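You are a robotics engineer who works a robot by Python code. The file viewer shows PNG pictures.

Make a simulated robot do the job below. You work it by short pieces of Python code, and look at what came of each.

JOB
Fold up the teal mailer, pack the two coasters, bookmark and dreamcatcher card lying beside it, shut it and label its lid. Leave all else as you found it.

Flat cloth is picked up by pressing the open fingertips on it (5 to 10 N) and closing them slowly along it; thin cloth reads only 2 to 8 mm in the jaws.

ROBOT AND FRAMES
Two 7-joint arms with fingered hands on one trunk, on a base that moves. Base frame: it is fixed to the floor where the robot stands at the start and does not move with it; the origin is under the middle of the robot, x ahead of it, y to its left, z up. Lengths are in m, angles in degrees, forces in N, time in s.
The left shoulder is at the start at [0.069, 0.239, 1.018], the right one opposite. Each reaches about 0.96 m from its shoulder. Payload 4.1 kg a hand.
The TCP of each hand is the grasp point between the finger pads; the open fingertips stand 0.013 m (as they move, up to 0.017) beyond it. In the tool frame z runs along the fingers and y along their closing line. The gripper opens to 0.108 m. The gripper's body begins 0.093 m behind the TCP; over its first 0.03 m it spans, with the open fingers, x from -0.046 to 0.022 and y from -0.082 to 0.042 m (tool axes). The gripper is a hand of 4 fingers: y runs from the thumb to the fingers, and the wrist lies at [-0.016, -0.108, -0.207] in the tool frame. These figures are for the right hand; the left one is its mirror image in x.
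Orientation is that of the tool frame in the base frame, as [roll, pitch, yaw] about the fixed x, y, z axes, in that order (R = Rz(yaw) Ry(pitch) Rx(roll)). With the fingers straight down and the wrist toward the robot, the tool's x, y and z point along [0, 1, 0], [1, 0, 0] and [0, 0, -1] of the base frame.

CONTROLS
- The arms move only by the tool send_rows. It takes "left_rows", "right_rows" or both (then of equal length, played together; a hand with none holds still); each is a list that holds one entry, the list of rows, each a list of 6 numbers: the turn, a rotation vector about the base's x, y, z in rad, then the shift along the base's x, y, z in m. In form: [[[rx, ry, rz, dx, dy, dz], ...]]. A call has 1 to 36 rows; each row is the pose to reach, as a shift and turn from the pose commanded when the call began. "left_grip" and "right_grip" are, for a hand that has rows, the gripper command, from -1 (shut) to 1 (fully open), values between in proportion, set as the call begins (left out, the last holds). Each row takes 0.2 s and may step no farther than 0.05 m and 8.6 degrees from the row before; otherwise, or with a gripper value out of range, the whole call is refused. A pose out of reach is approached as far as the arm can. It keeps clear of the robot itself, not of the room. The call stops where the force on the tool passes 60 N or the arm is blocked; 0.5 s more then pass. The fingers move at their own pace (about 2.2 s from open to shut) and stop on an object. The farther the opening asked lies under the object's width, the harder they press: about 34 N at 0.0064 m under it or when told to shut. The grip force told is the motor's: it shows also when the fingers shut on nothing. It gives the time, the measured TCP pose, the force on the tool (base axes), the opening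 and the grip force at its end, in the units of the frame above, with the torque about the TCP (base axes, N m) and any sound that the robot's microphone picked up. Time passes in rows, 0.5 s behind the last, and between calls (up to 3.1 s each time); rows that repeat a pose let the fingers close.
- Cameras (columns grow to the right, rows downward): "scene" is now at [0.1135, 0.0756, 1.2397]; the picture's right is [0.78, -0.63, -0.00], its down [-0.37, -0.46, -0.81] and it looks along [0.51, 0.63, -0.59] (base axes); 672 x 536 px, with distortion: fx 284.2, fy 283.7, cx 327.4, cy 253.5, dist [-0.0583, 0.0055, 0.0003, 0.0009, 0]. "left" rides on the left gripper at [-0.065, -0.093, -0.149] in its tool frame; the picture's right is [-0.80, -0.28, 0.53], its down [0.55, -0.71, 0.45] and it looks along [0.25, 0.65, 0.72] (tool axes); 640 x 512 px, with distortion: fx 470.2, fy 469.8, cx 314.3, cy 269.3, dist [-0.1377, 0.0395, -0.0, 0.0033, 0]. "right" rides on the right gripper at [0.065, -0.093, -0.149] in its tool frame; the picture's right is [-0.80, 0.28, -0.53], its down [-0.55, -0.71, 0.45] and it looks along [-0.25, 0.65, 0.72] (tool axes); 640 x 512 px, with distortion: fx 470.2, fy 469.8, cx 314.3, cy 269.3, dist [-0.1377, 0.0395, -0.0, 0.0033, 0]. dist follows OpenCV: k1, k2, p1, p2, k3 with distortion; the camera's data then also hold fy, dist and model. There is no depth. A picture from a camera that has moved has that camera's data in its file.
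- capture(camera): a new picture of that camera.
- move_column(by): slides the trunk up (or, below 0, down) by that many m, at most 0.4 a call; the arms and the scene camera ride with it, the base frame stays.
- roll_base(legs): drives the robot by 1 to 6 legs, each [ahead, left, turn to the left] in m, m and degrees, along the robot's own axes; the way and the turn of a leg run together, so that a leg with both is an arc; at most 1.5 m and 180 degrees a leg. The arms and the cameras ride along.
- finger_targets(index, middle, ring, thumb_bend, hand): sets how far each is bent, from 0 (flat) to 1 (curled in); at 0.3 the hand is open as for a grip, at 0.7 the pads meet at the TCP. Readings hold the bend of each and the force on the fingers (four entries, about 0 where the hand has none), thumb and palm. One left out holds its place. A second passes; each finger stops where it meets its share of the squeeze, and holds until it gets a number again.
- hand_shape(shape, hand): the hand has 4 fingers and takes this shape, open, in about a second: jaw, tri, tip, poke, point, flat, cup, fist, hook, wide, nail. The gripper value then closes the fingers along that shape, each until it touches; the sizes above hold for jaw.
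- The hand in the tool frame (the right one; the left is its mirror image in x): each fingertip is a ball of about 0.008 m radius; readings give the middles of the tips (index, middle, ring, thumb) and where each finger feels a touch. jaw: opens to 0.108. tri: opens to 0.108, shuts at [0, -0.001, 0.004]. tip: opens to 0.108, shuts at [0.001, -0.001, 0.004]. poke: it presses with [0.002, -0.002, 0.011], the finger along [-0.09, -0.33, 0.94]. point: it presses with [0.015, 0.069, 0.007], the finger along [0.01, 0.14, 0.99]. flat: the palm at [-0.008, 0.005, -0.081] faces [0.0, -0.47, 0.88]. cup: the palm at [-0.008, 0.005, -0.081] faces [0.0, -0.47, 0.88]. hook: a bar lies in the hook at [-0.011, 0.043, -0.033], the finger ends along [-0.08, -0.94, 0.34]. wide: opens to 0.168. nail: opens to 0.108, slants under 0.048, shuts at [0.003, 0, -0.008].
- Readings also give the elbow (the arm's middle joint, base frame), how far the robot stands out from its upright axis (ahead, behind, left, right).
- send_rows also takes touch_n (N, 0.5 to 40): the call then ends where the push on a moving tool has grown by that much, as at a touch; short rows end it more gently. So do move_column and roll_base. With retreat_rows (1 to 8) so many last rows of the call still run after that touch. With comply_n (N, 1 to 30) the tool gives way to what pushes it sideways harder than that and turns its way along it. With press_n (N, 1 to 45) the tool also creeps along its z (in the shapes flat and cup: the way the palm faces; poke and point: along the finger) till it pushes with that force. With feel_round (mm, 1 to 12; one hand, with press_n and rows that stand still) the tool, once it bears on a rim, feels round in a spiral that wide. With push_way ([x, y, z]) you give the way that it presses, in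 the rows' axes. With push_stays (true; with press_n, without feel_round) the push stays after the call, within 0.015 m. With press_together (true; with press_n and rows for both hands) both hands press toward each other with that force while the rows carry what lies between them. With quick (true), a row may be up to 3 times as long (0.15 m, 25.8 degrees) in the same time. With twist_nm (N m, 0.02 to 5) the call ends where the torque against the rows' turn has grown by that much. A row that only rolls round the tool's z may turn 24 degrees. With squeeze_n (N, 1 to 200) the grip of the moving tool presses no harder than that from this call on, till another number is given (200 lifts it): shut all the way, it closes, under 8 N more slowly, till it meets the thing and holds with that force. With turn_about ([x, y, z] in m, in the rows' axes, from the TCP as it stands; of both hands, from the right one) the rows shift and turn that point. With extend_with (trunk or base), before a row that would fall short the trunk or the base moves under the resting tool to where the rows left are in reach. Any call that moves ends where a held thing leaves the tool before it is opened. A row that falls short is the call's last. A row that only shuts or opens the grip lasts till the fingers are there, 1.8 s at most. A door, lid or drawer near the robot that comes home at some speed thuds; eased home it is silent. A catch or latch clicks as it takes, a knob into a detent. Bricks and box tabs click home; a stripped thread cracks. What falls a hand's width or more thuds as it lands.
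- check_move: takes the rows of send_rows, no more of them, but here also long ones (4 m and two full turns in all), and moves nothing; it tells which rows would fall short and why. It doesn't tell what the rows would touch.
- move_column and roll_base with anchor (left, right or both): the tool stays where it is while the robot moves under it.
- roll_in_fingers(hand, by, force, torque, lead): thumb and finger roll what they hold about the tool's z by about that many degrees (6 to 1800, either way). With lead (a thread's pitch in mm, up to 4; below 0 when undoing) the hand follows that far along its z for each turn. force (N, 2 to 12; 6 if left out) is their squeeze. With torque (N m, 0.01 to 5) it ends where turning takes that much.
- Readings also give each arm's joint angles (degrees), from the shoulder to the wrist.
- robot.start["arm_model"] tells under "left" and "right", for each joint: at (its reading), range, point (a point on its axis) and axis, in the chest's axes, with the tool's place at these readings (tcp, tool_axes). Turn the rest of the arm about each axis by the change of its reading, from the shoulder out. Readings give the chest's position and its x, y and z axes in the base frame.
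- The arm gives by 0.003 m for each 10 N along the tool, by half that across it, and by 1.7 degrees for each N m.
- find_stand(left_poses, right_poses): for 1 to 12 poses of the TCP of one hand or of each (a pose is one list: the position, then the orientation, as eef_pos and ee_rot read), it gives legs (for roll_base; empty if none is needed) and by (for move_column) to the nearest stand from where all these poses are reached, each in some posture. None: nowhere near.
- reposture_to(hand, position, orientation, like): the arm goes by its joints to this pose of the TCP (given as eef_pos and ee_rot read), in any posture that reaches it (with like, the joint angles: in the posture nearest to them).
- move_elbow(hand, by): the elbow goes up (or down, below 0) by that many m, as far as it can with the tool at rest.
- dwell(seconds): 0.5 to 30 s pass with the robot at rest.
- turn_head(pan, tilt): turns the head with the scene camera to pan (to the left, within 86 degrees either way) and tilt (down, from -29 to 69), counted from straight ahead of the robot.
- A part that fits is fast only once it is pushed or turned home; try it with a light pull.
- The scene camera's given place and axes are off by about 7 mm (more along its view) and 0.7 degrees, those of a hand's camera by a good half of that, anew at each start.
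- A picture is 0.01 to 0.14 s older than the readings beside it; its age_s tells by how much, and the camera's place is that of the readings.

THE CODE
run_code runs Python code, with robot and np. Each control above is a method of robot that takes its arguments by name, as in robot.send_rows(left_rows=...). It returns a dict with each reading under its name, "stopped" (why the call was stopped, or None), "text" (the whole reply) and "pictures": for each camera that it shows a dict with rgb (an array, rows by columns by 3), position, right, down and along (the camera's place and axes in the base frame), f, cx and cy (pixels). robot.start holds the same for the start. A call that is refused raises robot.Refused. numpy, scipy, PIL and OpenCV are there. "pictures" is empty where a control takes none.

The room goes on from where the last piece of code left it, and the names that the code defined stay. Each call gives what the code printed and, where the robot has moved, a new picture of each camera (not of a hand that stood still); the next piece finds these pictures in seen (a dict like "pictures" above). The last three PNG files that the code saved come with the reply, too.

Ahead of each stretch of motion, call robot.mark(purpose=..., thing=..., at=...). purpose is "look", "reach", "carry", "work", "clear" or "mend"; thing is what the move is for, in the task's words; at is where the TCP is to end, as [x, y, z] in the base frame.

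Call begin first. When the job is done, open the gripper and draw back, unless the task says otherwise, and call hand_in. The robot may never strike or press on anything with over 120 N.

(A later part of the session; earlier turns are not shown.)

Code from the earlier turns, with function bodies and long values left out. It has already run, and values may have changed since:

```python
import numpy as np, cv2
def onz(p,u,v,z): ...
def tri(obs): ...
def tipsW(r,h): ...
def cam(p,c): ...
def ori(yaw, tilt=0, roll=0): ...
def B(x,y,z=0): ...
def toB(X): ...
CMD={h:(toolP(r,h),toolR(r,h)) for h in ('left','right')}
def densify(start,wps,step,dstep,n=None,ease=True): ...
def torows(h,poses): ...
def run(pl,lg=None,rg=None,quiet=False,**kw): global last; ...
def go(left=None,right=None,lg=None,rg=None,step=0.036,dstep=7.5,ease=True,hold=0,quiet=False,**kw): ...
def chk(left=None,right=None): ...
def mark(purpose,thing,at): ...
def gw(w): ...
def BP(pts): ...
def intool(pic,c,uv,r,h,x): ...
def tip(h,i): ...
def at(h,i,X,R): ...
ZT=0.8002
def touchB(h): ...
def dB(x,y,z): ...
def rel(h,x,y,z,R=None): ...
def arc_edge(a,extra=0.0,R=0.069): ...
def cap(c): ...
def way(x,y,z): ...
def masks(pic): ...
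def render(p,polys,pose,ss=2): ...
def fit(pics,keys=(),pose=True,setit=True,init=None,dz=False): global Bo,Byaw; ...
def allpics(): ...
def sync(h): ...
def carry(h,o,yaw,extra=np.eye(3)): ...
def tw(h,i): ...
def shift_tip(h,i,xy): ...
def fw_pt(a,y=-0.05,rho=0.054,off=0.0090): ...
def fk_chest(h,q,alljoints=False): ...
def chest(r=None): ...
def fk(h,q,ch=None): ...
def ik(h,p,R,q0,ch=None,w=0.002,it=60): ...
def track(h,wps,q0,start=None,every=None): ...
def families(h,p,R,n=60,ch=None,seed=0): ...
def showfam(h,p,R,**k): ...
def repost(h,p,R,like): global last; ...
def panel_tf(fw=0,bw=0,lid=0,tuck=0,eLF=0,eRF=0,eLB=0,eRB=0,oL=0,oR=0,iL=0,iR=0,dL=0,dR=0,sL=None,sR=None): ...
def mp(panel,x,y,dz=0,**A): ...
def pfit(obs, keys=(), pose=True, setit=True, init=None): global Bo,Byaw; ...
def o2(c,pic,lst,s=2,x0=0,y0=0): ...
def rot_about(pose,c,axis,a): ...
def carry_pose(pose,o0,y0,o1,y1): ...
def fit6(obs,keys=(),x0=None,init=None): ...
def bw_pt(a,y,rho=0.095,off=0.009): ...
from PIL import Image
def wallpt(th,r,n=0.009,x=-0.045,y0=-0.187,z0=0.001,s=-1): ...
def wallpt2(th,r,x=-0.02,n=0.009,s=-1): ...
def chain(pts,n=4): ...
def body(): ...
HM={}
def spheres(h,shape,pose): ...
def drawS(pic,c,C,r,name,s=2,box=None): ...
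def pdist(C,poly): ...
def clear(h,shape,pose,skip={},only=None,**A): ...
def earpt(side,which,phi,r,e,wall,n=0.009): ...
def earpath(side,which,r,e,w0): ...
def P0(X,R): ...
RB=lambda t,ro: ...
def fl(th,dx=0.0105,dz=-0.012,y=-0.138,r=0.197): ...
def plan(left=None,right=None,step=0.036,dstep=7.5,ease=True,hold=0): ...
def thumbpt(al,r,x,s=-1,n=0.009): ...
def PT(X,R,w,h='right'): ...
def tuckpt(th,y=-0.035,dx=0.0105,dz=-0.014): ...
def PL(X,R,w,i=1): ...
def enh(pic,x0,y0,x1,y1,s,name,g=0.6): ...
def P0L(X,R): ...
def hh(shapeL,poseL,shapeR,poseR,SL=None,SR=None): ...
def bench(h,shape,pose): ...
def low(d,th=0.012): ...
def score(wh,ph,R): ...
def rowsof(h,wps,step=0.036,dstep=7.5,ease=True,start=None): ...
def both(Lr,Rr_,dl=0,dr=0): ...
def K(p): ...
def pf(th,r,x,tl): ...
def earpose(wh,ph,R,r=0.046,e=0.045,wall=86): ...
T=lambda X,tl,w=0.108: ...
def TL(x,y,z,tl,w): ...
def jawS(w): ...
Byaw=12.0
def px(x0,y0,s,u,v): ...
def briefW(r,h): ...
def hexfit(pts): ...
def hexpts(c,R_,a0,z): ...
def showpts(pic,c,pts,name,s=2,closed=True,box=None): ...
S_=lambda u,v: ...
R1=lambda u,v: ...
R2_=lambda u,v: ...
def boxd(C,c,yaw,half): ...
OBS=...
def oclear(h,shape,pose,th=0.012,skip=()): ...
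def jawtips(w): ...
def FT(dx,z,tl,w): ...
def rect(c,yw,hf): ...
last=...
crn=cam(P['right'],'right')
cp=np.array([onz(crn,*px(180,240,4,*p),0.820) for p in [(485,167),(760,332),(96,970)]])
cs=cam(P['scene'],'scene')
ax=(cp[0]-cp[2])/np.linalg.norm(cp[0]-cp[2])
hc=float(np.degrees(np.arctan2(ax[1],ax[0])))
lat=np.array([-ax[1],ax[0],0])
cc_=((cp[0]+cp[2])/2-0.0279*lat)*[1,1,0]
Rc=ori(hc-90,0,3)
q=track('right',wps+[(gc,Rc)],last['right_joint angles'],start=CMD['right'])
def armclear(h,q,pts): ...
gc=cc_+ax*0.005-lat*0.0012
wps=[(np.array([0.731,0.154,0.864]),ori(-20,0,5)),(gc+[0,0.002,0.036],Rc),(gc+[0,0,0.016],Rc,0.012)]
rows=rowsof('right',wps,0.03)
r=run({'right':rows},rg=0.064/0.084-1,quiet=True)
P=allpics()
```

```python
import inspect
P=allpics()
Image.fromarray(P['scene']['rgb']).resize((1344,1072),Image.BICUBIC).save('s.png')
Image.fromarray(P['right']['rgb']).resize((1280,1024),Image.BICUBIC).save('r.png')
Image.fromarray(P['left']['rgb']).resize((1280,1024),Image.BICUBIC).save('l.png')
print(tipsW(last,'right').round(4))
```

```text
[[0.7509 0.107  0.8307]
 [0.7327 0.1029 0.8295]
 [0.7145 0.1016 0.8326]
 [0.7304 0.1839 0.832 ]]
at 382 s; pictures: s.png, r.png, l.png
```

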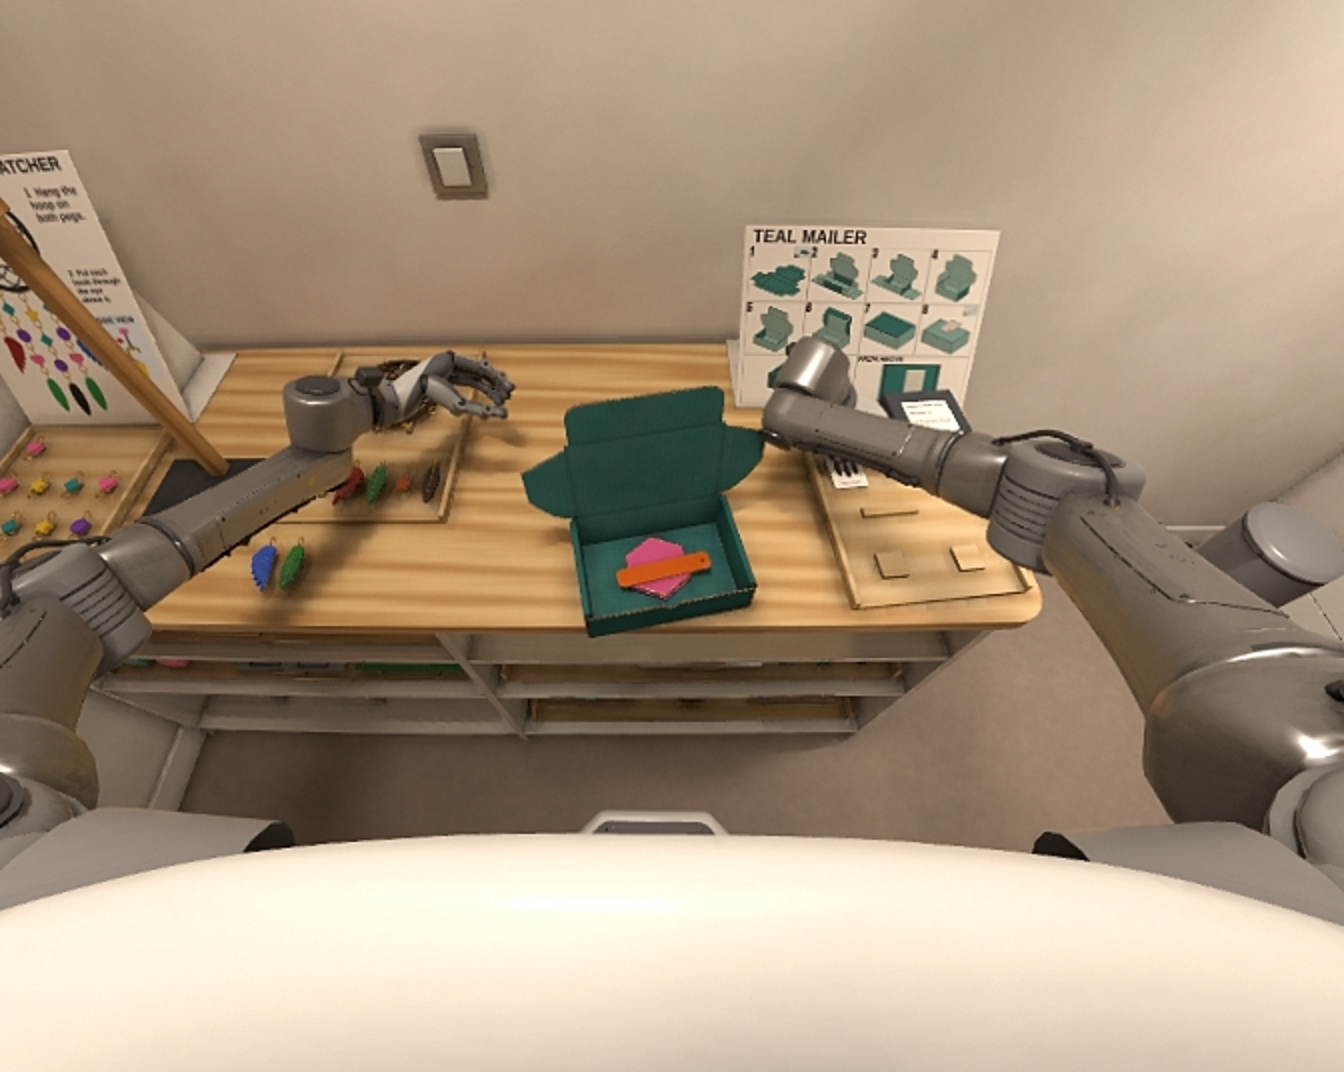

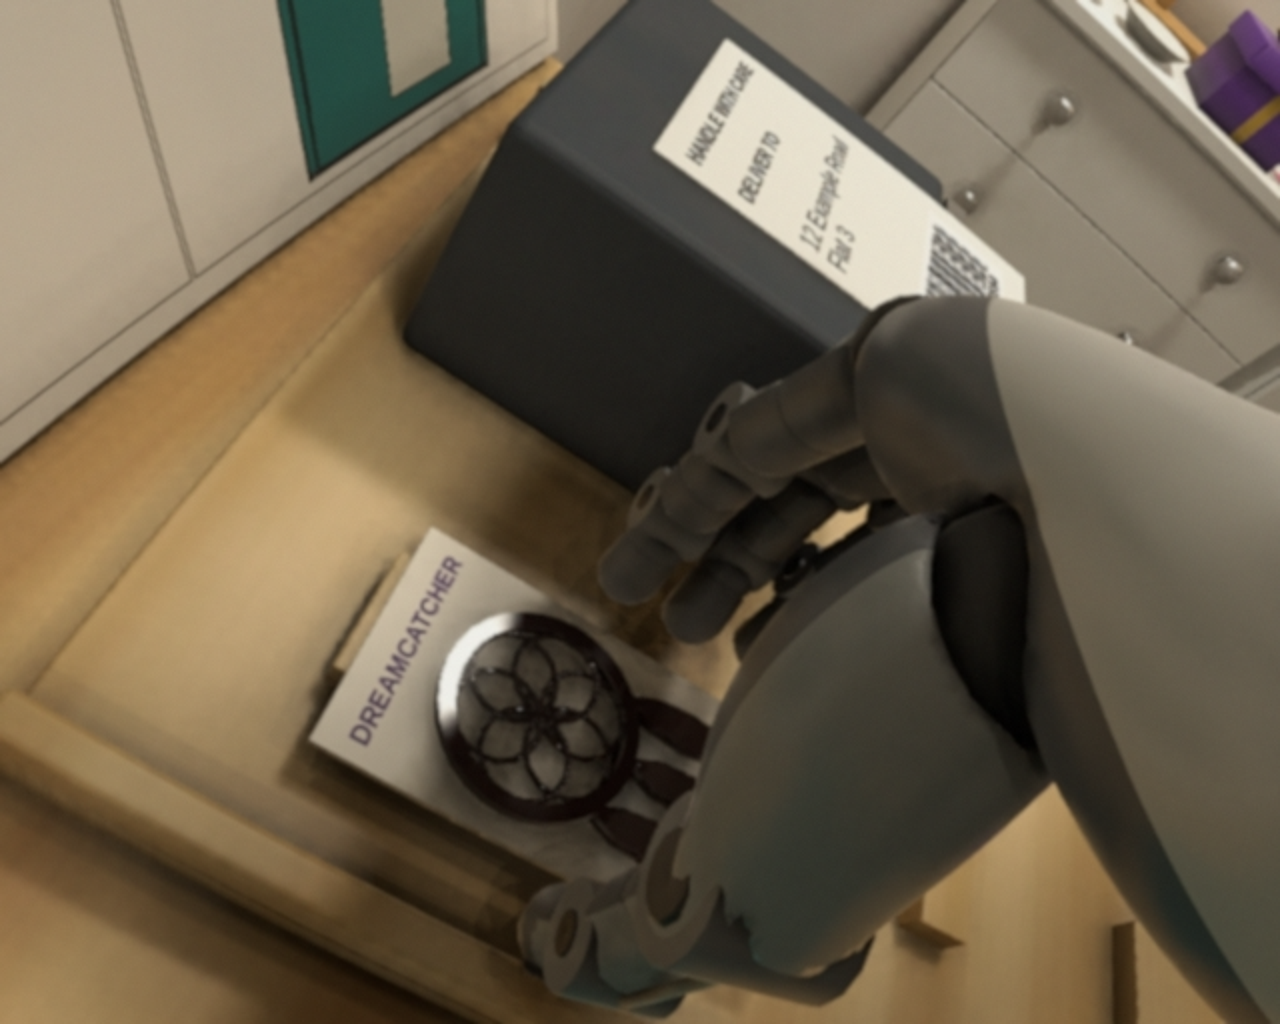

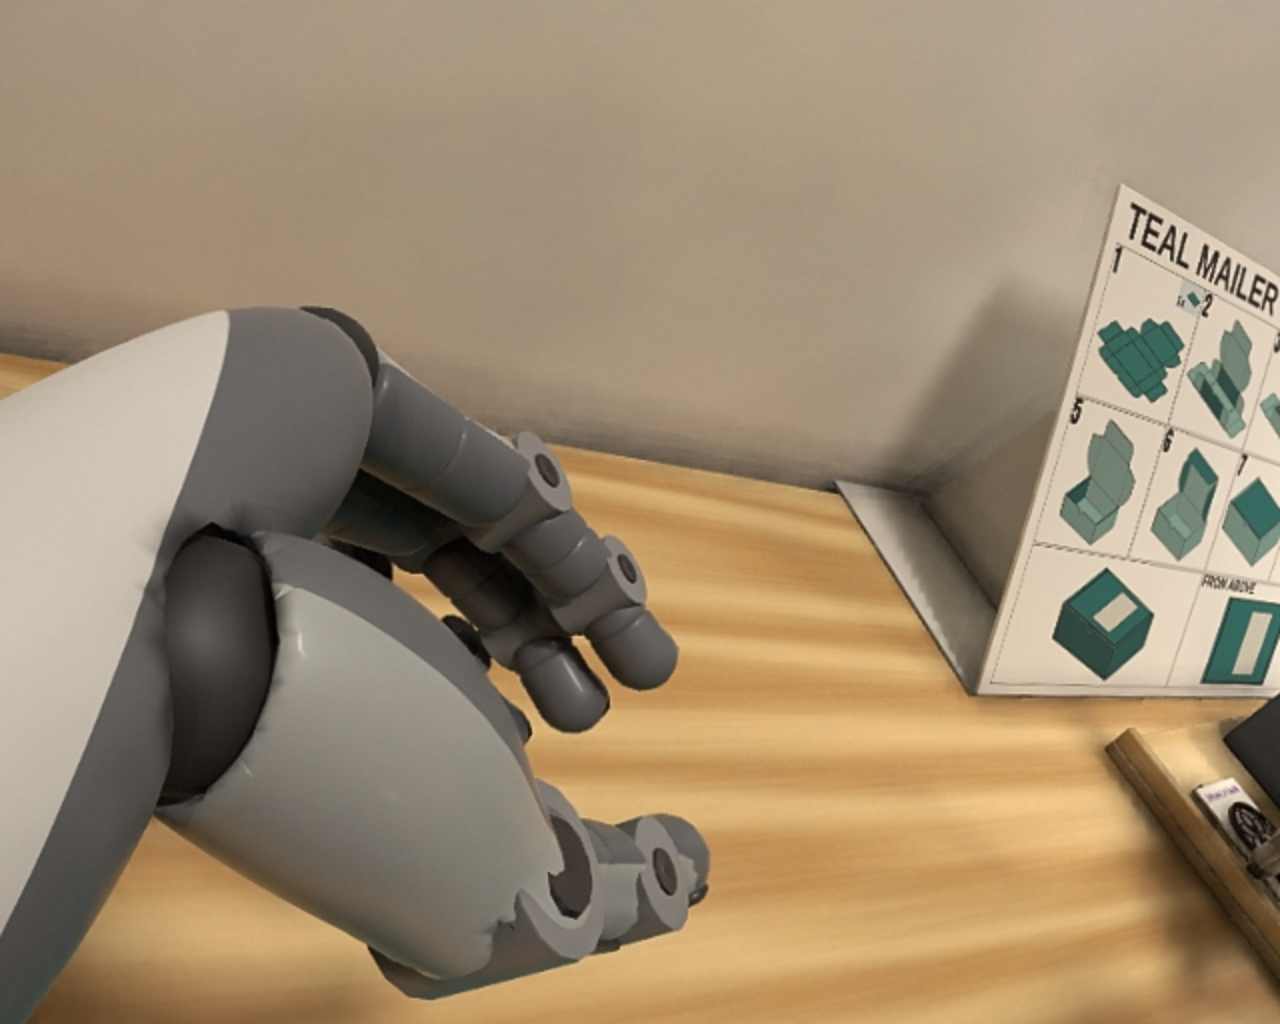

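```python
tgt=CMD['right'][0]+np.array([0,-0.0015,-0.0132])
mark('reach','dreamcatcher card',tgt)
r=go(right=[(tgt,Rc)],step=0.004,ease=False,touch_n=2.5,quiet=True)
briefW(last,'right')
```

```text
t 383.8 stopped: stopped in row 4 (right hand): the force on the tool changed by as much as was asked; the commanded pose now lies on the row's line, as far along as the tool got | heard None
right W [0.7382 0.1442 0.8289] F [-0.3 -1.7  0. ] w 0.0628 gf 0.1 ff [0.0, 0.0, 0.0, 0.0, 1.0, 0.1] err [-0.  -0.3  0. ] 0.0 q [53.1, 28.2, -73.3, 58.7, 36.2, -87.9, 133.6]
  tips [[0.751, 0.1066, 0.8254], [0.7328, 0.1024, 0.8242], [0.7147, 0.1011, 0.8274], [0.7299, 0.1829, 0.8252]]
  touch [None, None, None, [0.733, 0.1903, 0.8232]]
at 384 s; pictures: scene, right
```

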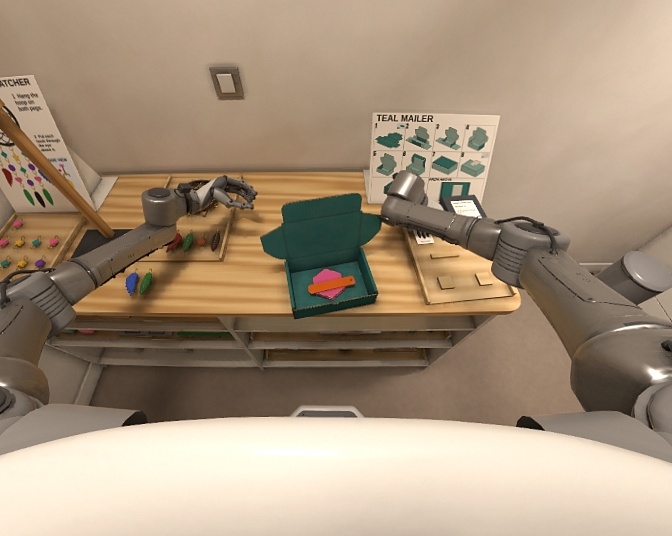

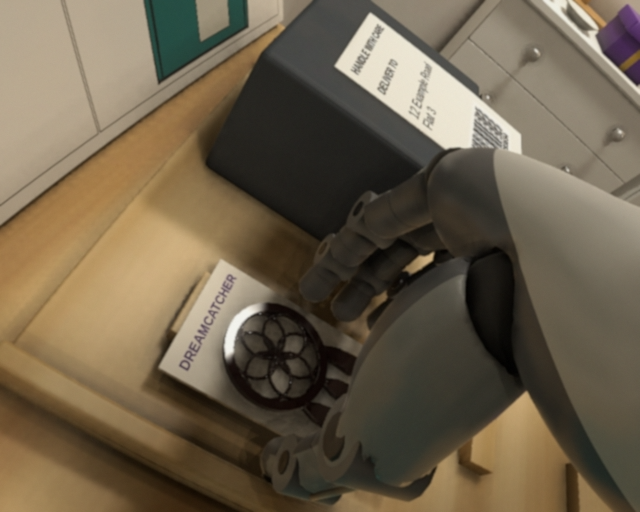

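```python
p0=CMD['right'][0].copy()
r=go(right=[(p0+[0,-0.0028,-0.001],Rc),(p0+[0,-0.0032,-0.0075],Rc)],step=0.003,ease=False,touch_n=2.5,quiet=True)
briefW(last,'right')
```

```text
t 385.7 stopped: stopped in row 4 (right hand): the force on the tool changed by as much as was asked; the commanded pose now lies on the row's line, as far along as the tool got | heard None
right W [0.7378 0.1409 0.8226] F [-0.6 -1.6  0.3] w 0.064 gf 0.1 ff [0.0, 0.3, 0.1, 0.0, 1.3, 0.1] err [-0.1 -0.2  0.1] 0.0 q [52.8, 27.6, -73.4, 57.1, 36.1, -86.7, 133.2]
  tips [[0.7506, 0.1033, 0.8192], [0.7331, 0.1005, 0.8184], [0.7143, 0.0978, 0.8212], [0.7293, 0.1801, 0.8198]]
  touch [None, None, None, [0.7288, 0.1902, 0.8232]]
at 386 s; pictures: scene, right
```

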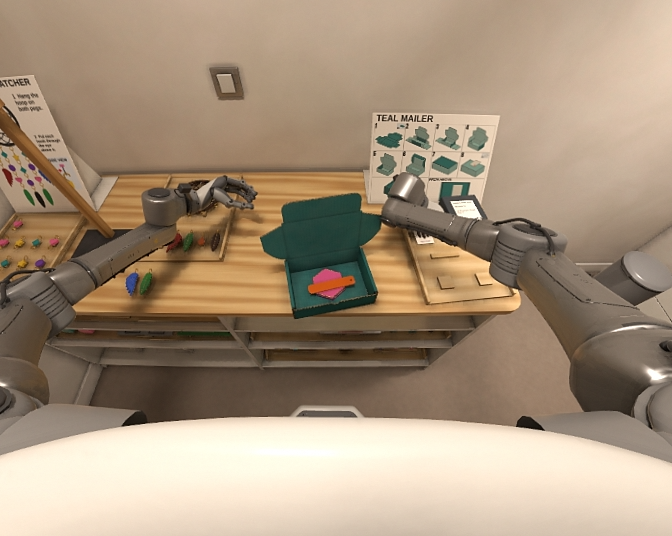

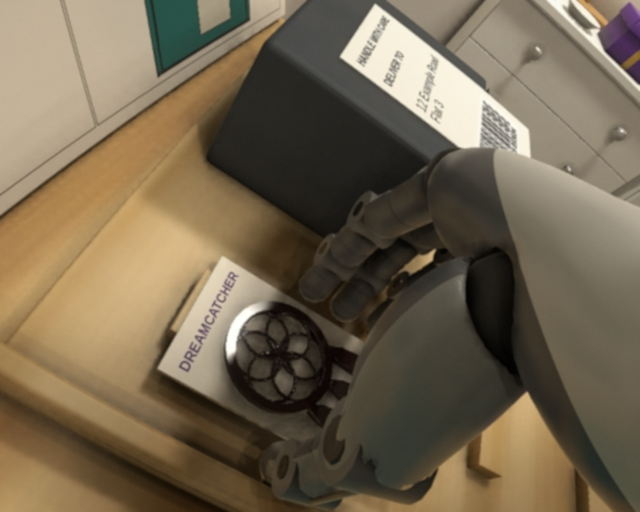

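```python
p0=CMD['right'][0].copy()
r=go(right=[(p0+[0,-0.003,-0.0005],Rc),(p0+[0,-0.0045,-0.003],Rc)],step=0.003,ease=False,touch_n=2.5,quiet=True)
briefW(last,'right')
P=allpics()
enh(P['right'],120,220,400,512,4,'r.png',0.7)
enh(P['left'],540,340,640,470,8,'l.png',0.7)
```

```text
t 386.8 stopped: stopped in row 2 (right hand): the force on the tool changed by as much as was asked; the commanded pose now lies on the row's line, as far along as the tool got | heard None
right W [0.7381 0.1389 0.8233] F [1.2 1.1 2.8] w 0.0636 gf 0.1 ff [0.0, 1.8, 0.1, 0.0, 0.0, 0.1] err [0.2 0.2 0.8] 0.0 q [52.8, 27.5, -73.3, 56.6, 36.0, -86.8, 133.2]
  tips [[0.7507, 0.1012, 0.8201], [0.7323, 0.099, 0.819], [0.7143, 0.096, 0.822], [0.73, 0.1781, 0.8204]]
  touch [None, [0.7287, 0.0989, 0.8095], None, None]
at 387 s; pictures: scene, r.png, l.png
```

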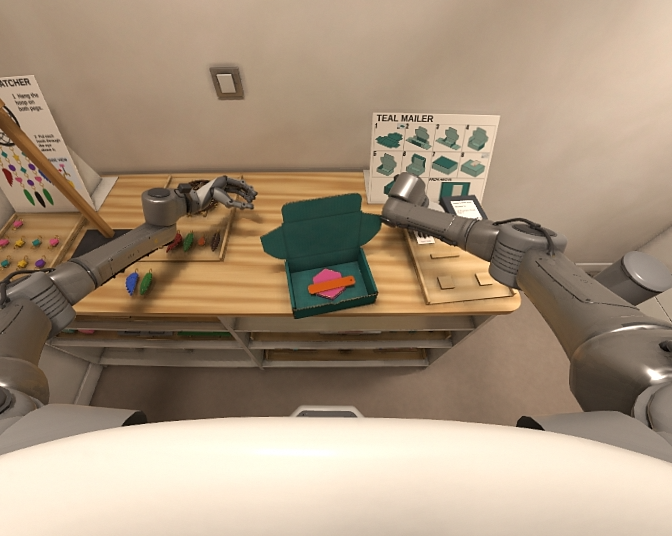

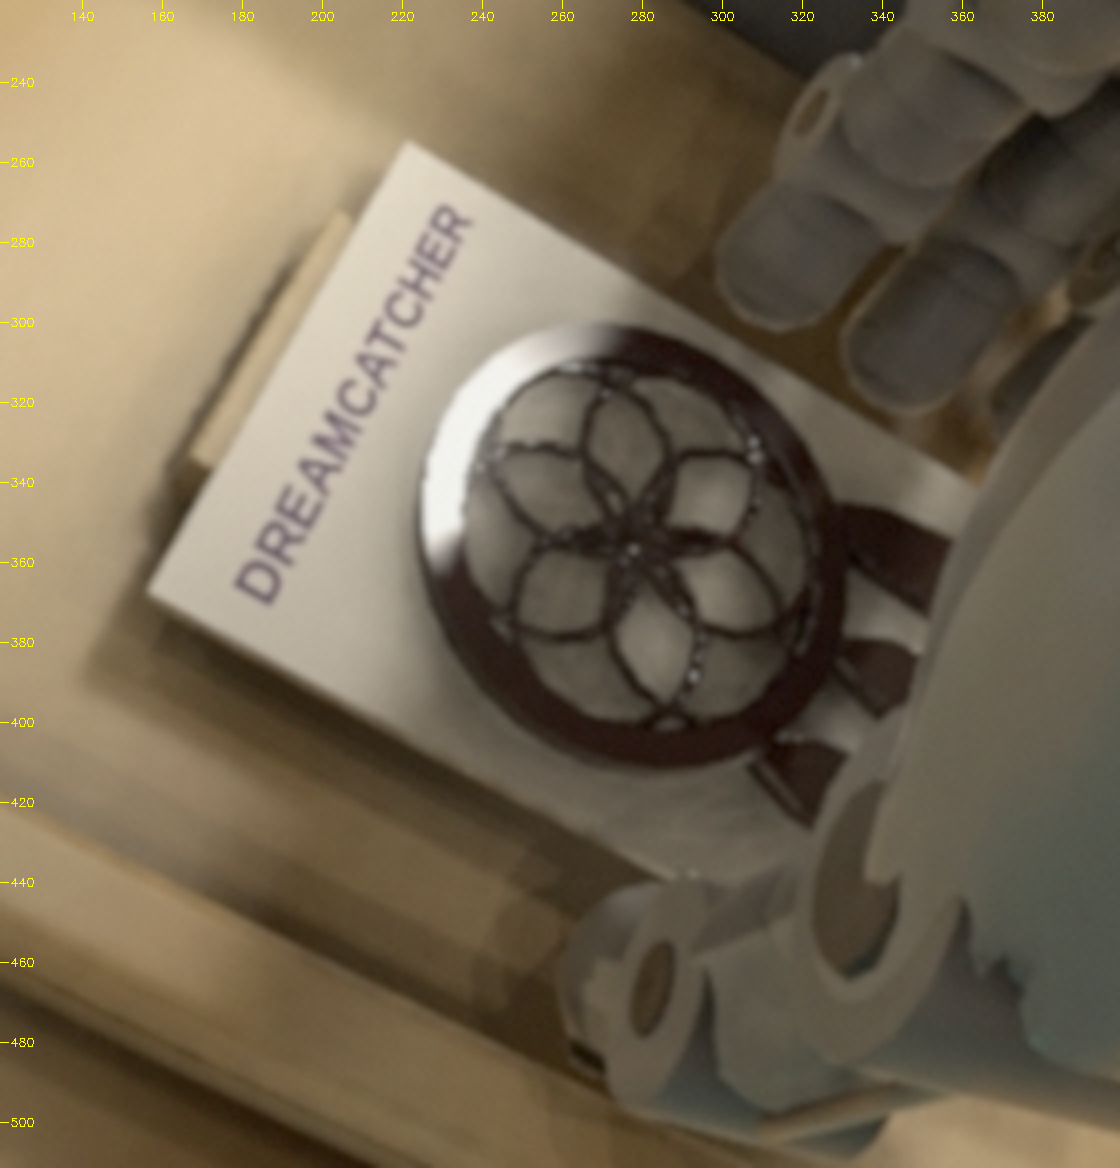

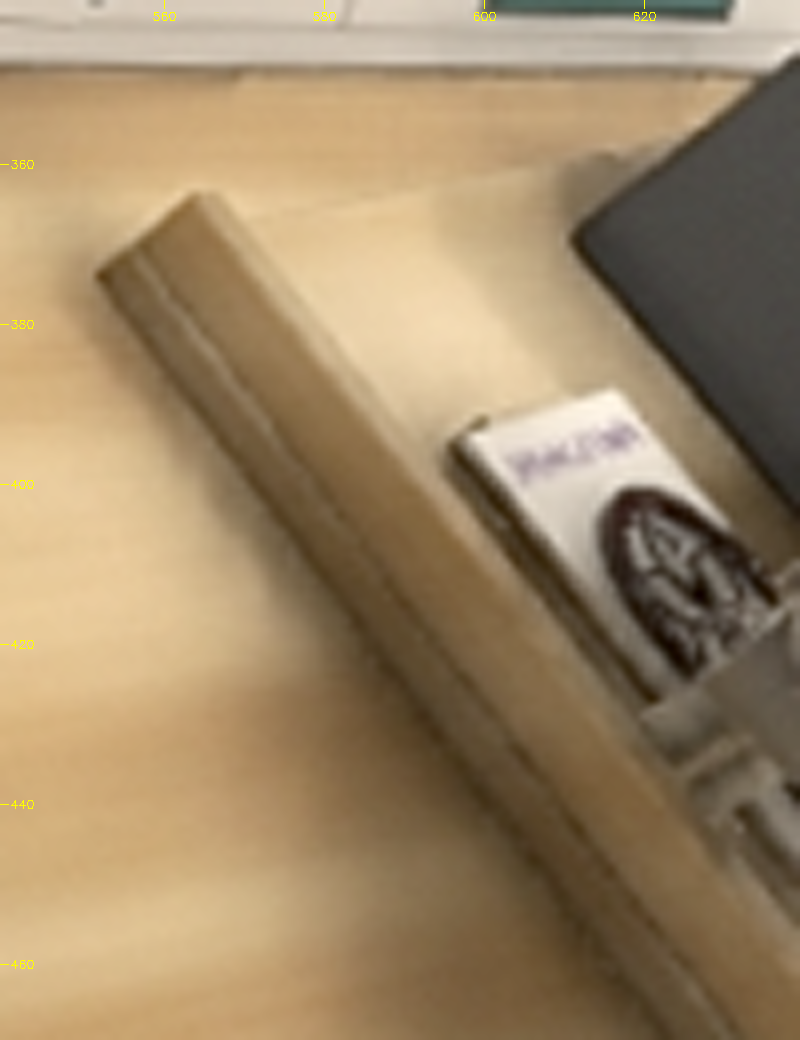

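```python
p0=CMD['right'][0].copy()+[0,0.0008,0.0008]
r=run({'right':[(p0,Rc)]*6},rg=0.048/0.084-1,squeeze_n=5,quiet=True)
briefW(last,'right')
P=allpics()
enh(P['right'],120,220,400,512,4,'r.png',0.7)
```

```text
t 388.3 stopped: None | heard None
right W [0.7382 0.139  0.8238] F [ 0.2  0.7 -0.1] w 0.053 gf 4.8 ff [2.9, 0.9, 0.8, 0.0, 4.7, 0.0] err [ 0.2 -0.5  0.5] 0.3 q [52.6, 27.9, -73.1, 57.3, 36.1, -86.6, 132.8]
  tips [[0.7502, 0.1069, 0.8201], [0.7329, 0.1046, 0.8193], [0.7142, 0.1024, 0.8226], [0.731, 0.1746, 0.8208]]
  touch [[0.7507, 0.1128, 0.8199], [0.7316, 0.1116, 0.8188], [0.7139, 0.1098, 0.8206], [0.7313, 0.1667, 0.8211]]
at 388 s; pictures: scene, right, r.png
```

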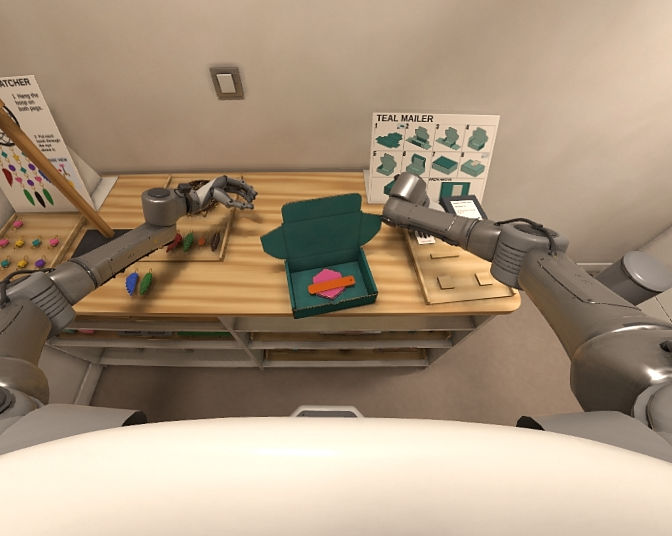

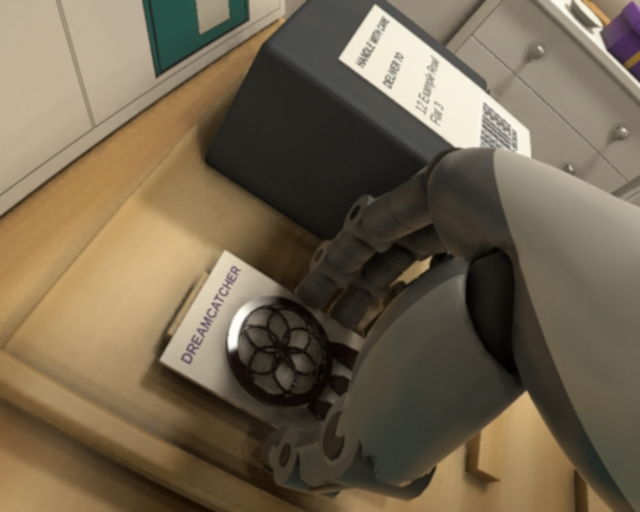

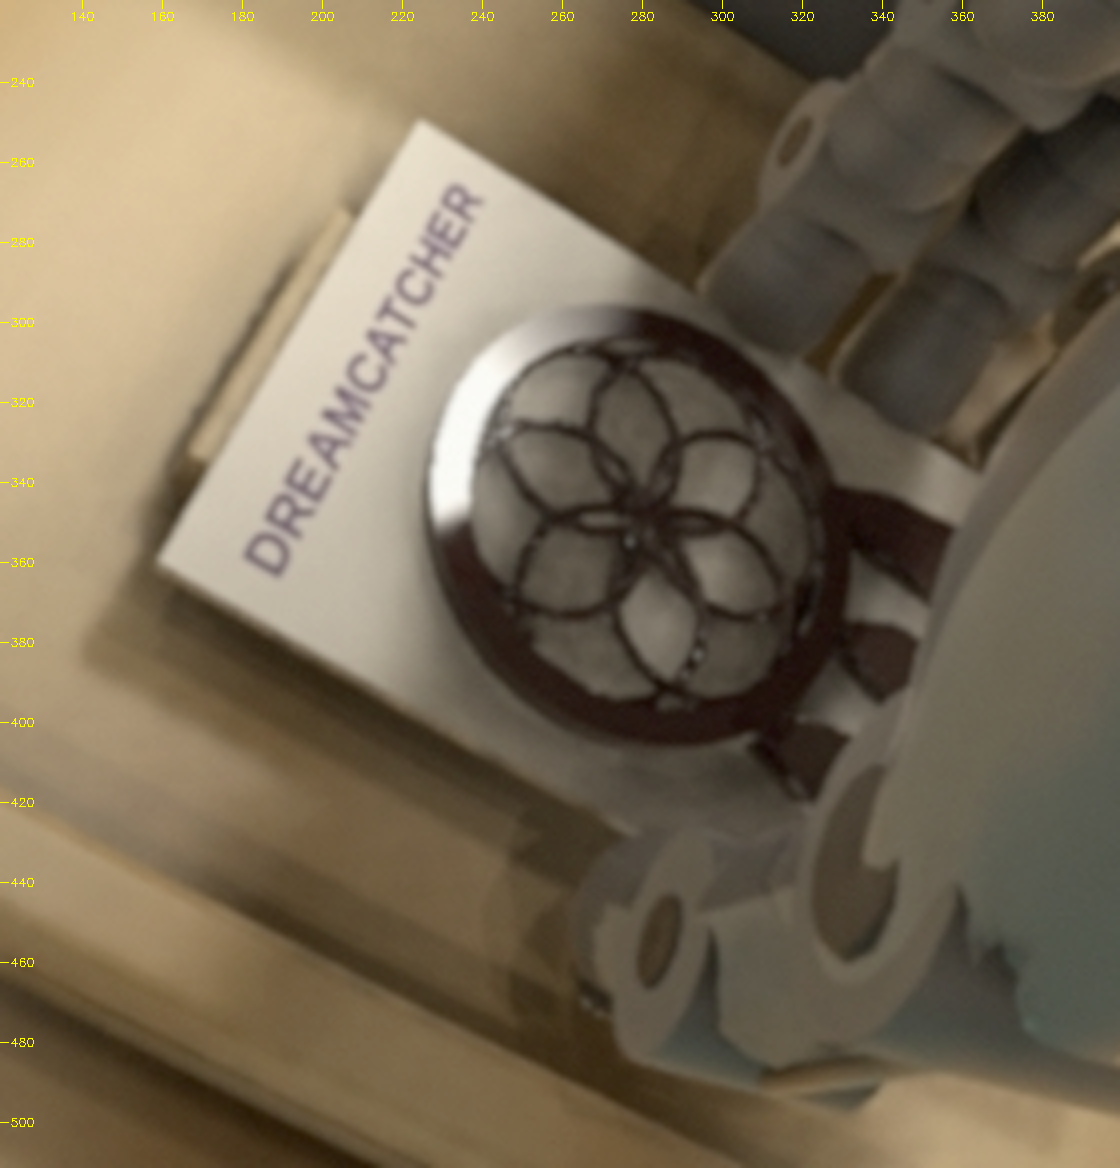

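```python
p0=CMD['right'][0].copy()
mark('carry','dreamcatcher card',B(0,0,0.033))
r=go(right=[(p0+[0,0,0.006],Rc,0.003),(p0+[0,0,0.035],Rc,0.008)],ease=False,quiet=True)
briefW(last,'right')
P=allpics()
enh(P['right'],120,220,400,512,4,'r.png',0.7)
```

```text
t 389.9 stopped: None | heard None
right W [0.7375 0.1387 0.8571] F [ 0.9 -0.2 -1. ] w 0.0526 gf 5.0 ff [3.0, 1.0, 0.7, 0.0, 5.0, 0.1] err [-0.5 -0.8 -1.2] 0.3 q [53.1, 31.3, -70.5, 64.6, 36.1, -91.8, 132.9]
  tips [[0.7496, 0.1066, 0.8534], [0.7322, 0.1043, 0.8526], [0.7136, 0.1022, 0.8559], [0.7304, 0.1743, 0.8541]]
  touch [[0.7495, 0.1122, 0.8535], [0.7307, 0.1102, 0.8526], [0.7129, 0.1087, 0.8539], [0.7306, 0.1672, 0.8542]]
at 390 s; pictures: scene, right, r.png
```

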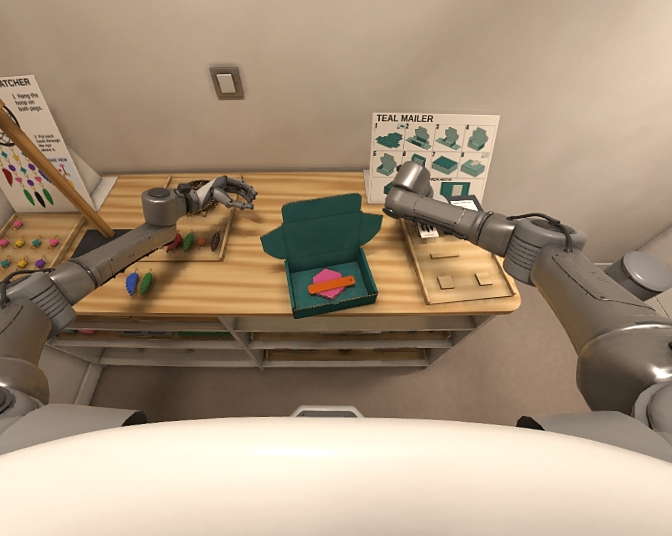

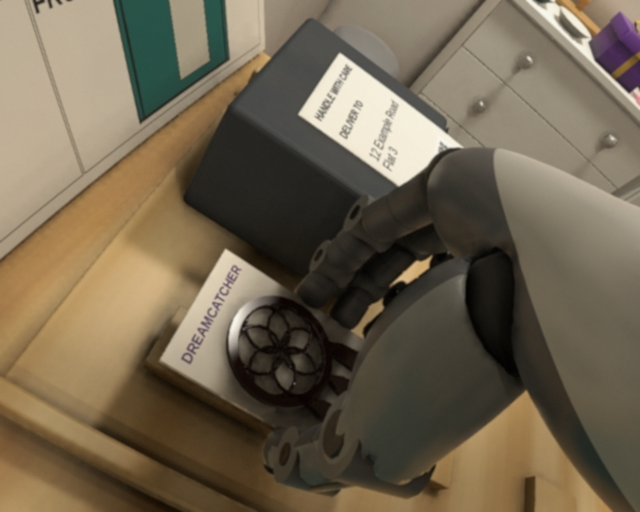

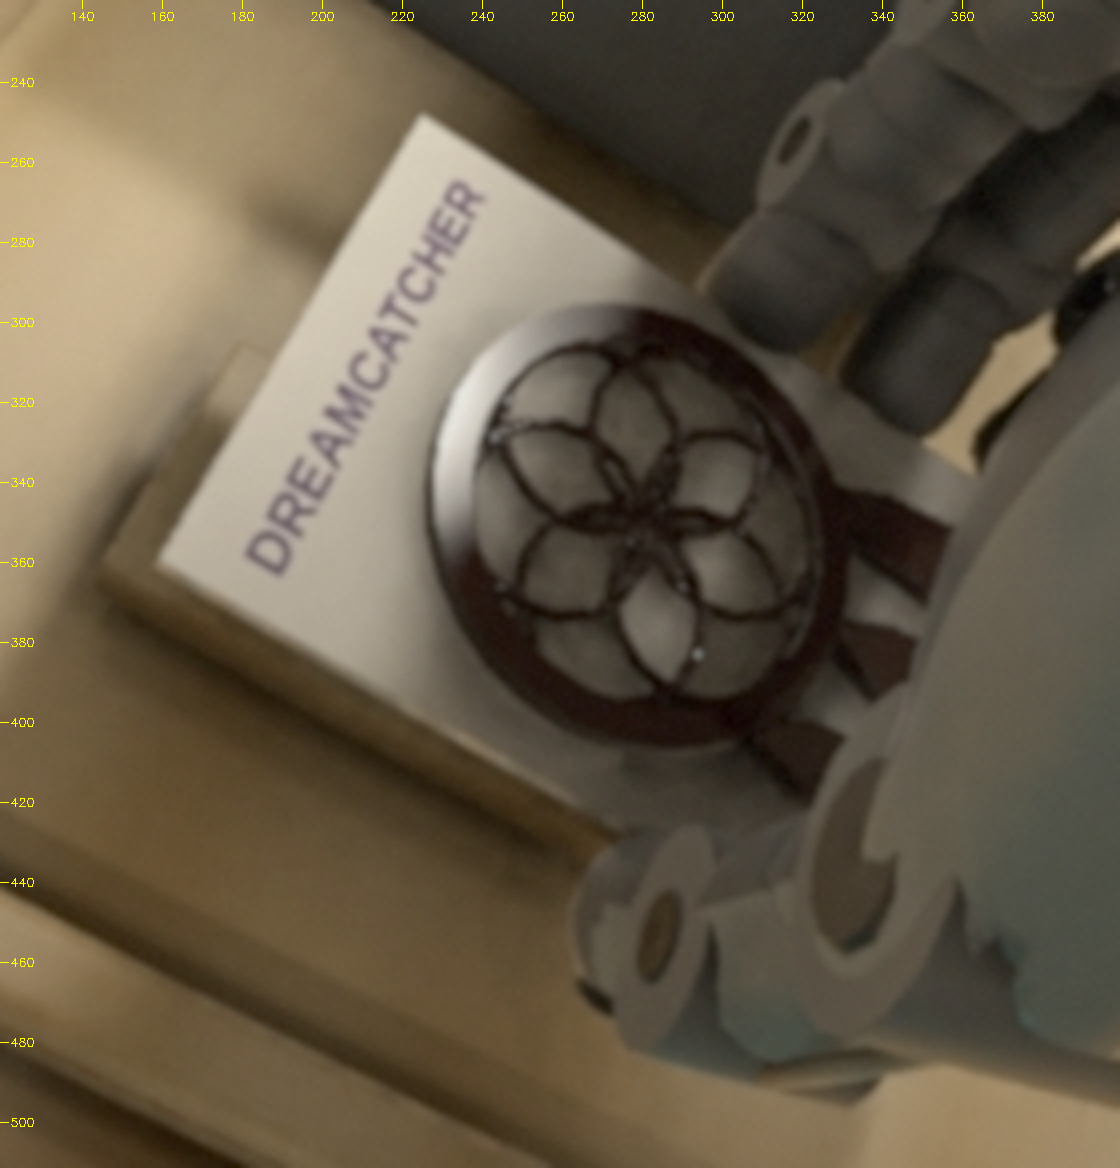

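```python
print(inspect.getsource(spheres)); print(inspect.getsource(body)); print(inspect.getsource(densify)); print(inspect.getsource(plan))
p0=CMD['right'][0].copy()
Rf=ori(Byaw,0,3)
wp=[(p0+[-0.015,0,0.04],ori(hc-90+8,0,3)),(np.array([0.64,0.15,0.925]),ori(-40,0,3)),(B(-0.012,-0.22,0.125),ori(Byaw-15,0,3)),(B(-0.008,-0.07,0.115),Rf),(B(-0.004,0,0.085),Rf),(B(-0.003,0,0.045),Rf)]
rows=rowsof('right',wp,0.025,6)
print(len(rows))
for p,R in rows[::2]+[(B(-0.003,0,0.033),Rf)]:
    print(toB(p).round(3),low(clear('right',0.066,(p,R)),0.02),oclear('right',0.066,(p,R),0.015,skip=('card',)))
track('right',wp,last['right_joint angles'],start=CMD['right'])
chk(right=wp)
```

```text
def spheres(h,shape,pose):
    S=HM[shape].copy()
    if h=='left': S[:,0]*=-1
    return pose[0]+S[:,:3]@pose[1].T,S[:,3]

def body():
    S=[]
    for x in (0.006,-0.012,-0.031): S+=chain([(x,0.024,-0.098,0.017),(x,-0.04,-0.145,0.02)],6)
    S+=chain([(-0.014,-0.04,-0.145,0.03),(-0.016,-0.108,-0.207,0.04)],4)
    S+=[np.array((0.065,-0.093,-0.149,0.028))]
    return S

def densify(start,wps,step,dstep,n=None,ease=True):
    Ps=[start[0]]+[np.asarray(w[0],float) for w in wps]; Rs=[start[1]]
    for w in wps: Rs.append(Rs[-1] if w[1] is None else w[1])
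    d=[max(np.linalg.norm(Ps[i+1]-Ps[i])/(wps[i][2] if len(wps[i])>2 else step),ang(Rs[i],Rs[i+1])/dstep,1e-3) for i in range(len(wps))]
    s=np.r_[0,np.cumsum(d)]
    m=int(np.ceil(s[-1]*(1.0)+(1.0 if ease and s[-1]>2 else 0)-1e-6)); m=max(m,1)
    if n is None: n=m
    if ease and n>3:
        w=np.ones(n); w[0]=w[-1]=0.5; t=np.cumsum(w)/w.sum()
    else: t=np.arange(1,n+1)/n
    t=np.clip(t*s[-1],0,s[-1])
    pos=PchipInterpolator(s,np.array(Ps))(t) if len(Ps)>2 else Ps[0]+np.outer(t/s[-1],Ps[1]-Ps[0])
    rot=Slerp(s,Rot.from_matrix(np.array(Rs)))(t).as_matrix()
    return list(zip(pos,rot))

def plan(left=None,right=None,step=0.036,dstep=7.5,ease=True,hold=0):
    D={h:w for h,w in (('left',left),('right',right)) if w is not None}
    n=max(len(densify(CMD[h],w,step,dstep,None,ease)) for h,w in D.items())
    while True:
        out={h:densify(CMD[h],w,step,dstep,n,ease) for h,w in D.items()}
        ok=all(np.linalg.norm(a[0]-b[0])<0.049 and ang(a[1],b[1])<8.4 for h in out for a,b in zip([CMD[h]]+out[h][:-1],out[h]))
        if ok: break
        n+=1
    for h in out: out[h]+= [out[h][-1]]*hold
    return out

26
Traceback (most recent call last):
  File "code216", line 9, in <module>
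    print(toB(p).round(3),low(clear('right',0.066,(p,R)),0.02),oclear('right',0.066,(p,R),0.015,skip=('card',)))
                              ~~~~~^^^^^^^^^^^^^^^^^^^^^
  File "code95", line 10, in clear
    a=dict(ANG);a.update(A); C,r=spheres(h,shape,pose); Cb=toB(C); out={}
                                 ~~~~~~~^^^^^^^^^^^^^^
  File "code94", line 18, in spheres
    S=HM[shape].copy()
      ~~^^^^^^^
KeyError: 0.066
at 390 s; pictures: none, as the robot has not moved
```

```python
def JS(w):
    k='j%d'%round(w*1000)
    if k not in HM: HM[k]=jawS(w)
    return k
for p,R in rows[::2]+[(B(-0.003,0,0.033),Rf)]:
    print(toB(p).round(3),low(clear('right',JS(0.066),(p,R)),0.02),oclear('right',JS(0.066),(p,R),0.015,skip=('card',)))
track('right',wp,last['right_joint angles'],start=CMD['right'])
chk(right=wp)
```

```text
[ 0.137 -0.345  0.072] {} {'printer': (0.0121, 15)}
[ 0.117 -0.34   0.104] {} {}
[ 0.091 -0.332  0.117] {} {}
[ 0.063 -0.321  0.124] {} {}
[ 0.038 -0.308  0.125] {} {}
[ 0.015 -0.283  0.125] {} {}
[-0.003 -0.249  0.125] {} {}
[-0.013 -0.213  0.125] {} {}
[-0.014 -0.168  0.123] {} {}
[-0.011 -0.115  0.12 ] {} {}
[-0.008 -0.064  0.114] {'lid': (0.019, 7)} {}
[-0.005 -0.009  0.097] {'lid': (0.0151, 7)} {}
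[-0.004  0.     0.06 ] {'bw': (0.0186, 17), 'lid': (0.0125, 7)} {}
[-0.003  0.     0.033] {'base': (0.018, 12), 'fw': (0.0197, 39), 'bw': (0.0106, 7), 'lid': (0.0106, 7)} {}
[ 0.126 -0.342  0.098] [ 53.  38. -70.  78.  35. -95. 130.] err 0.0000 elbow [0.4  0.04 1.17] wrist [0.67 0.24 1.1 ]
[ 0.047 -0.314  0.125] [ 47.  56. -75. 109.  25. -82. 115.] err 0.0000 elbow [ 0.33 -0.06  1.21] wrist [0.54 0.2  1.13]
[-0.012 -0.22   0.125] [ 45.  62. -83. 123.  14. -65.  96.] err 0.0000 elbow [ 0.31 -0.09  1.22] wrist [0.45 0.21 1.13]
[-0.008 -0.07   0.115] [ 50.  45. -88. 122.  12. -71.  91.] err 0.0000 elbow [ 0.37 -0.    1.18] wrist [0.43 0.33 1.12]
[-0.004  0.     0.085] [ 49.  34. -89. 115.  10. -75.  93.] err 0.0000 elbow [0.38 0.06 1.14] wrist [0.42 0.4  1.09]
[-0.003  0.     0.045] [ 47.  32. -91. 109.   7. -70.  94.] err 0.0000 elbow [0.37 0.07 1.12] wrist [0.42 0.4  1.05]
every row is in reach
right fingertips at the last pose, as now bent (base frame): [[0.334, 0.636, 0.841], [0.346, 0.621, 0.84], [0.355, 0.606, 0.842], [0.285, 0.587, 0.842]]
at 390 s; pictures: scene
```

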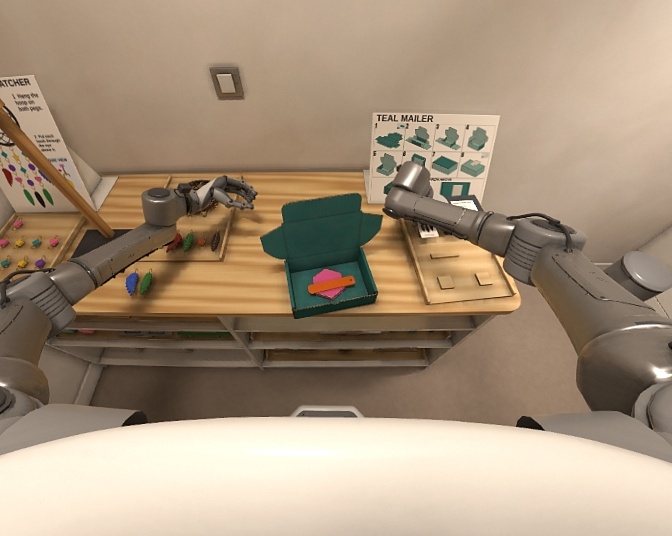

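```python
mark('carry','dreamcatcher card',B(-0.003,0,0.033))
r=run({'right':rows})
print(touchB('right'))
```

```text
t 396.3 stopped: None
right B [-0.0047 -0.0022  0.0448] F_B [ 0.2 -0.5 -0.1] w 0.0524 gf 4.9 ff [2.5, 1.0, 0.6, 0.1, 4.3, 0.1] err [-1.2 -2.5 -0.2] 0.5
   tipsB [[0.028, 0.0059, 0.0404], [0.0289, -0.0114, 0.0401], [0.0288, -0.0302, 0.0433], [-0.0409, -0.0051, 0.0419]] q [46.3, 32.6, -90.8, 109.5, 6.6, -70.1, 93.6]
  * right_touch [[0.0081, 0.0279, 0.0053], [-0.0092, 0.0265, 0.004], [-0.0277, 0.0269, 0.0033], [-0.0029, -0.0291, 0.0034]]
  * right joints allow a turn about the tool's z of [90.0, -360.0]
  * stops so far 2, the hardest at 64 N
[[0.0231, 0.0062, 0.0398], [0.0218, -0.0111, 0.0401], [0.0222, -0.0296, 0.0398], [-0.0338, -0.0049, 0.0414]]
at 396 s; pictures: scene, right
```

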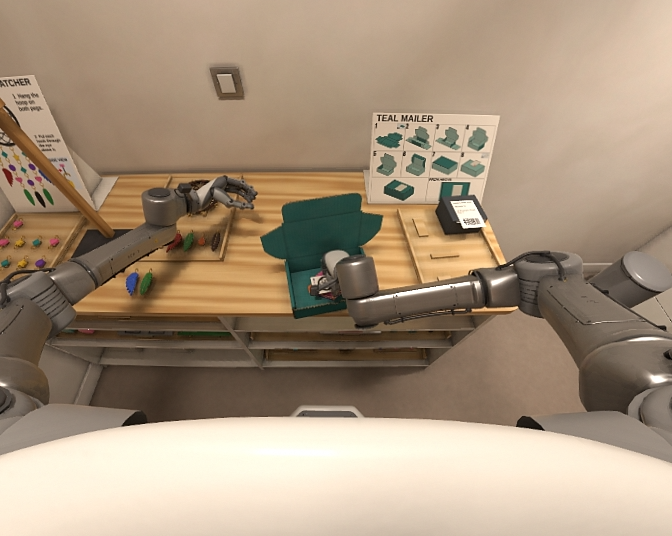

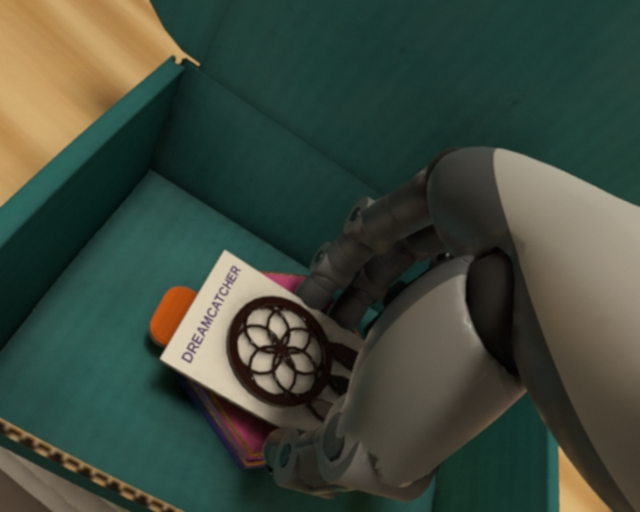

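```python
p=cam(seen['right'],'right')
print(toB(onz(p,165,310,ZT+0.024)), toB(onz(p,153,330,ZT+0.024)), toB(onz(p,180,288,ZT+0.024)))
tgt=CMD['right'][0]+dB(0.004,0.006,-0.0125)
r=go(right=[(CMD['right'][0]+dB(0.004,0.006,-0.005),Rf),(tgt,Rf)],step=0.004,ease=False,touch_n=2.5)
print(touchB('right'))
```

```text
[-0.0061  0.0596  0.024 ] [-0.0165  0.0595  0.024 ] [0.0065 0.0591 0.024 ]
t 397.8 stopped: None
right B [-0.0009  0.0035  0.0329] F_B [-0.7 -0.1 -0.3] w 0.0524 gf 4.8 ff [2.5, 1.1, 0.5, 0.1, 4.4, 0.0] err [-1.3 -2.9  0.4] 0.5
   tipsB [[0.0318, 0.0115, 0.0285], [0.0327, -0.0058, 0.0282], [0.0326, -0.0246, 0.0314], [-0.0357, 0.0002, 0.0316]] q [46.5, 31.2, -91.7, 107.1, 6.3, -68.9, 94.4]
  * right_touch [[0.0077, 0.0287, 0.0035], [-0.01, 0.0266, 0.0035], [-0.0281, 0.0269, 0.0029], [-0.003, -0.0292, 0.0029]]
  * right joints allow a turn about the tool's z of [70.0, -360.0]
  * stops so far 2, the hardest at 64 N
[[0.0278, 0.0114, 0.0296], [0.0257, -0.0063, 0.0287], [0.026, -0.0244, 0.0282], [-0.0301, 0.0006, 0.03]]
at 398 s; pictures: scene, right
```

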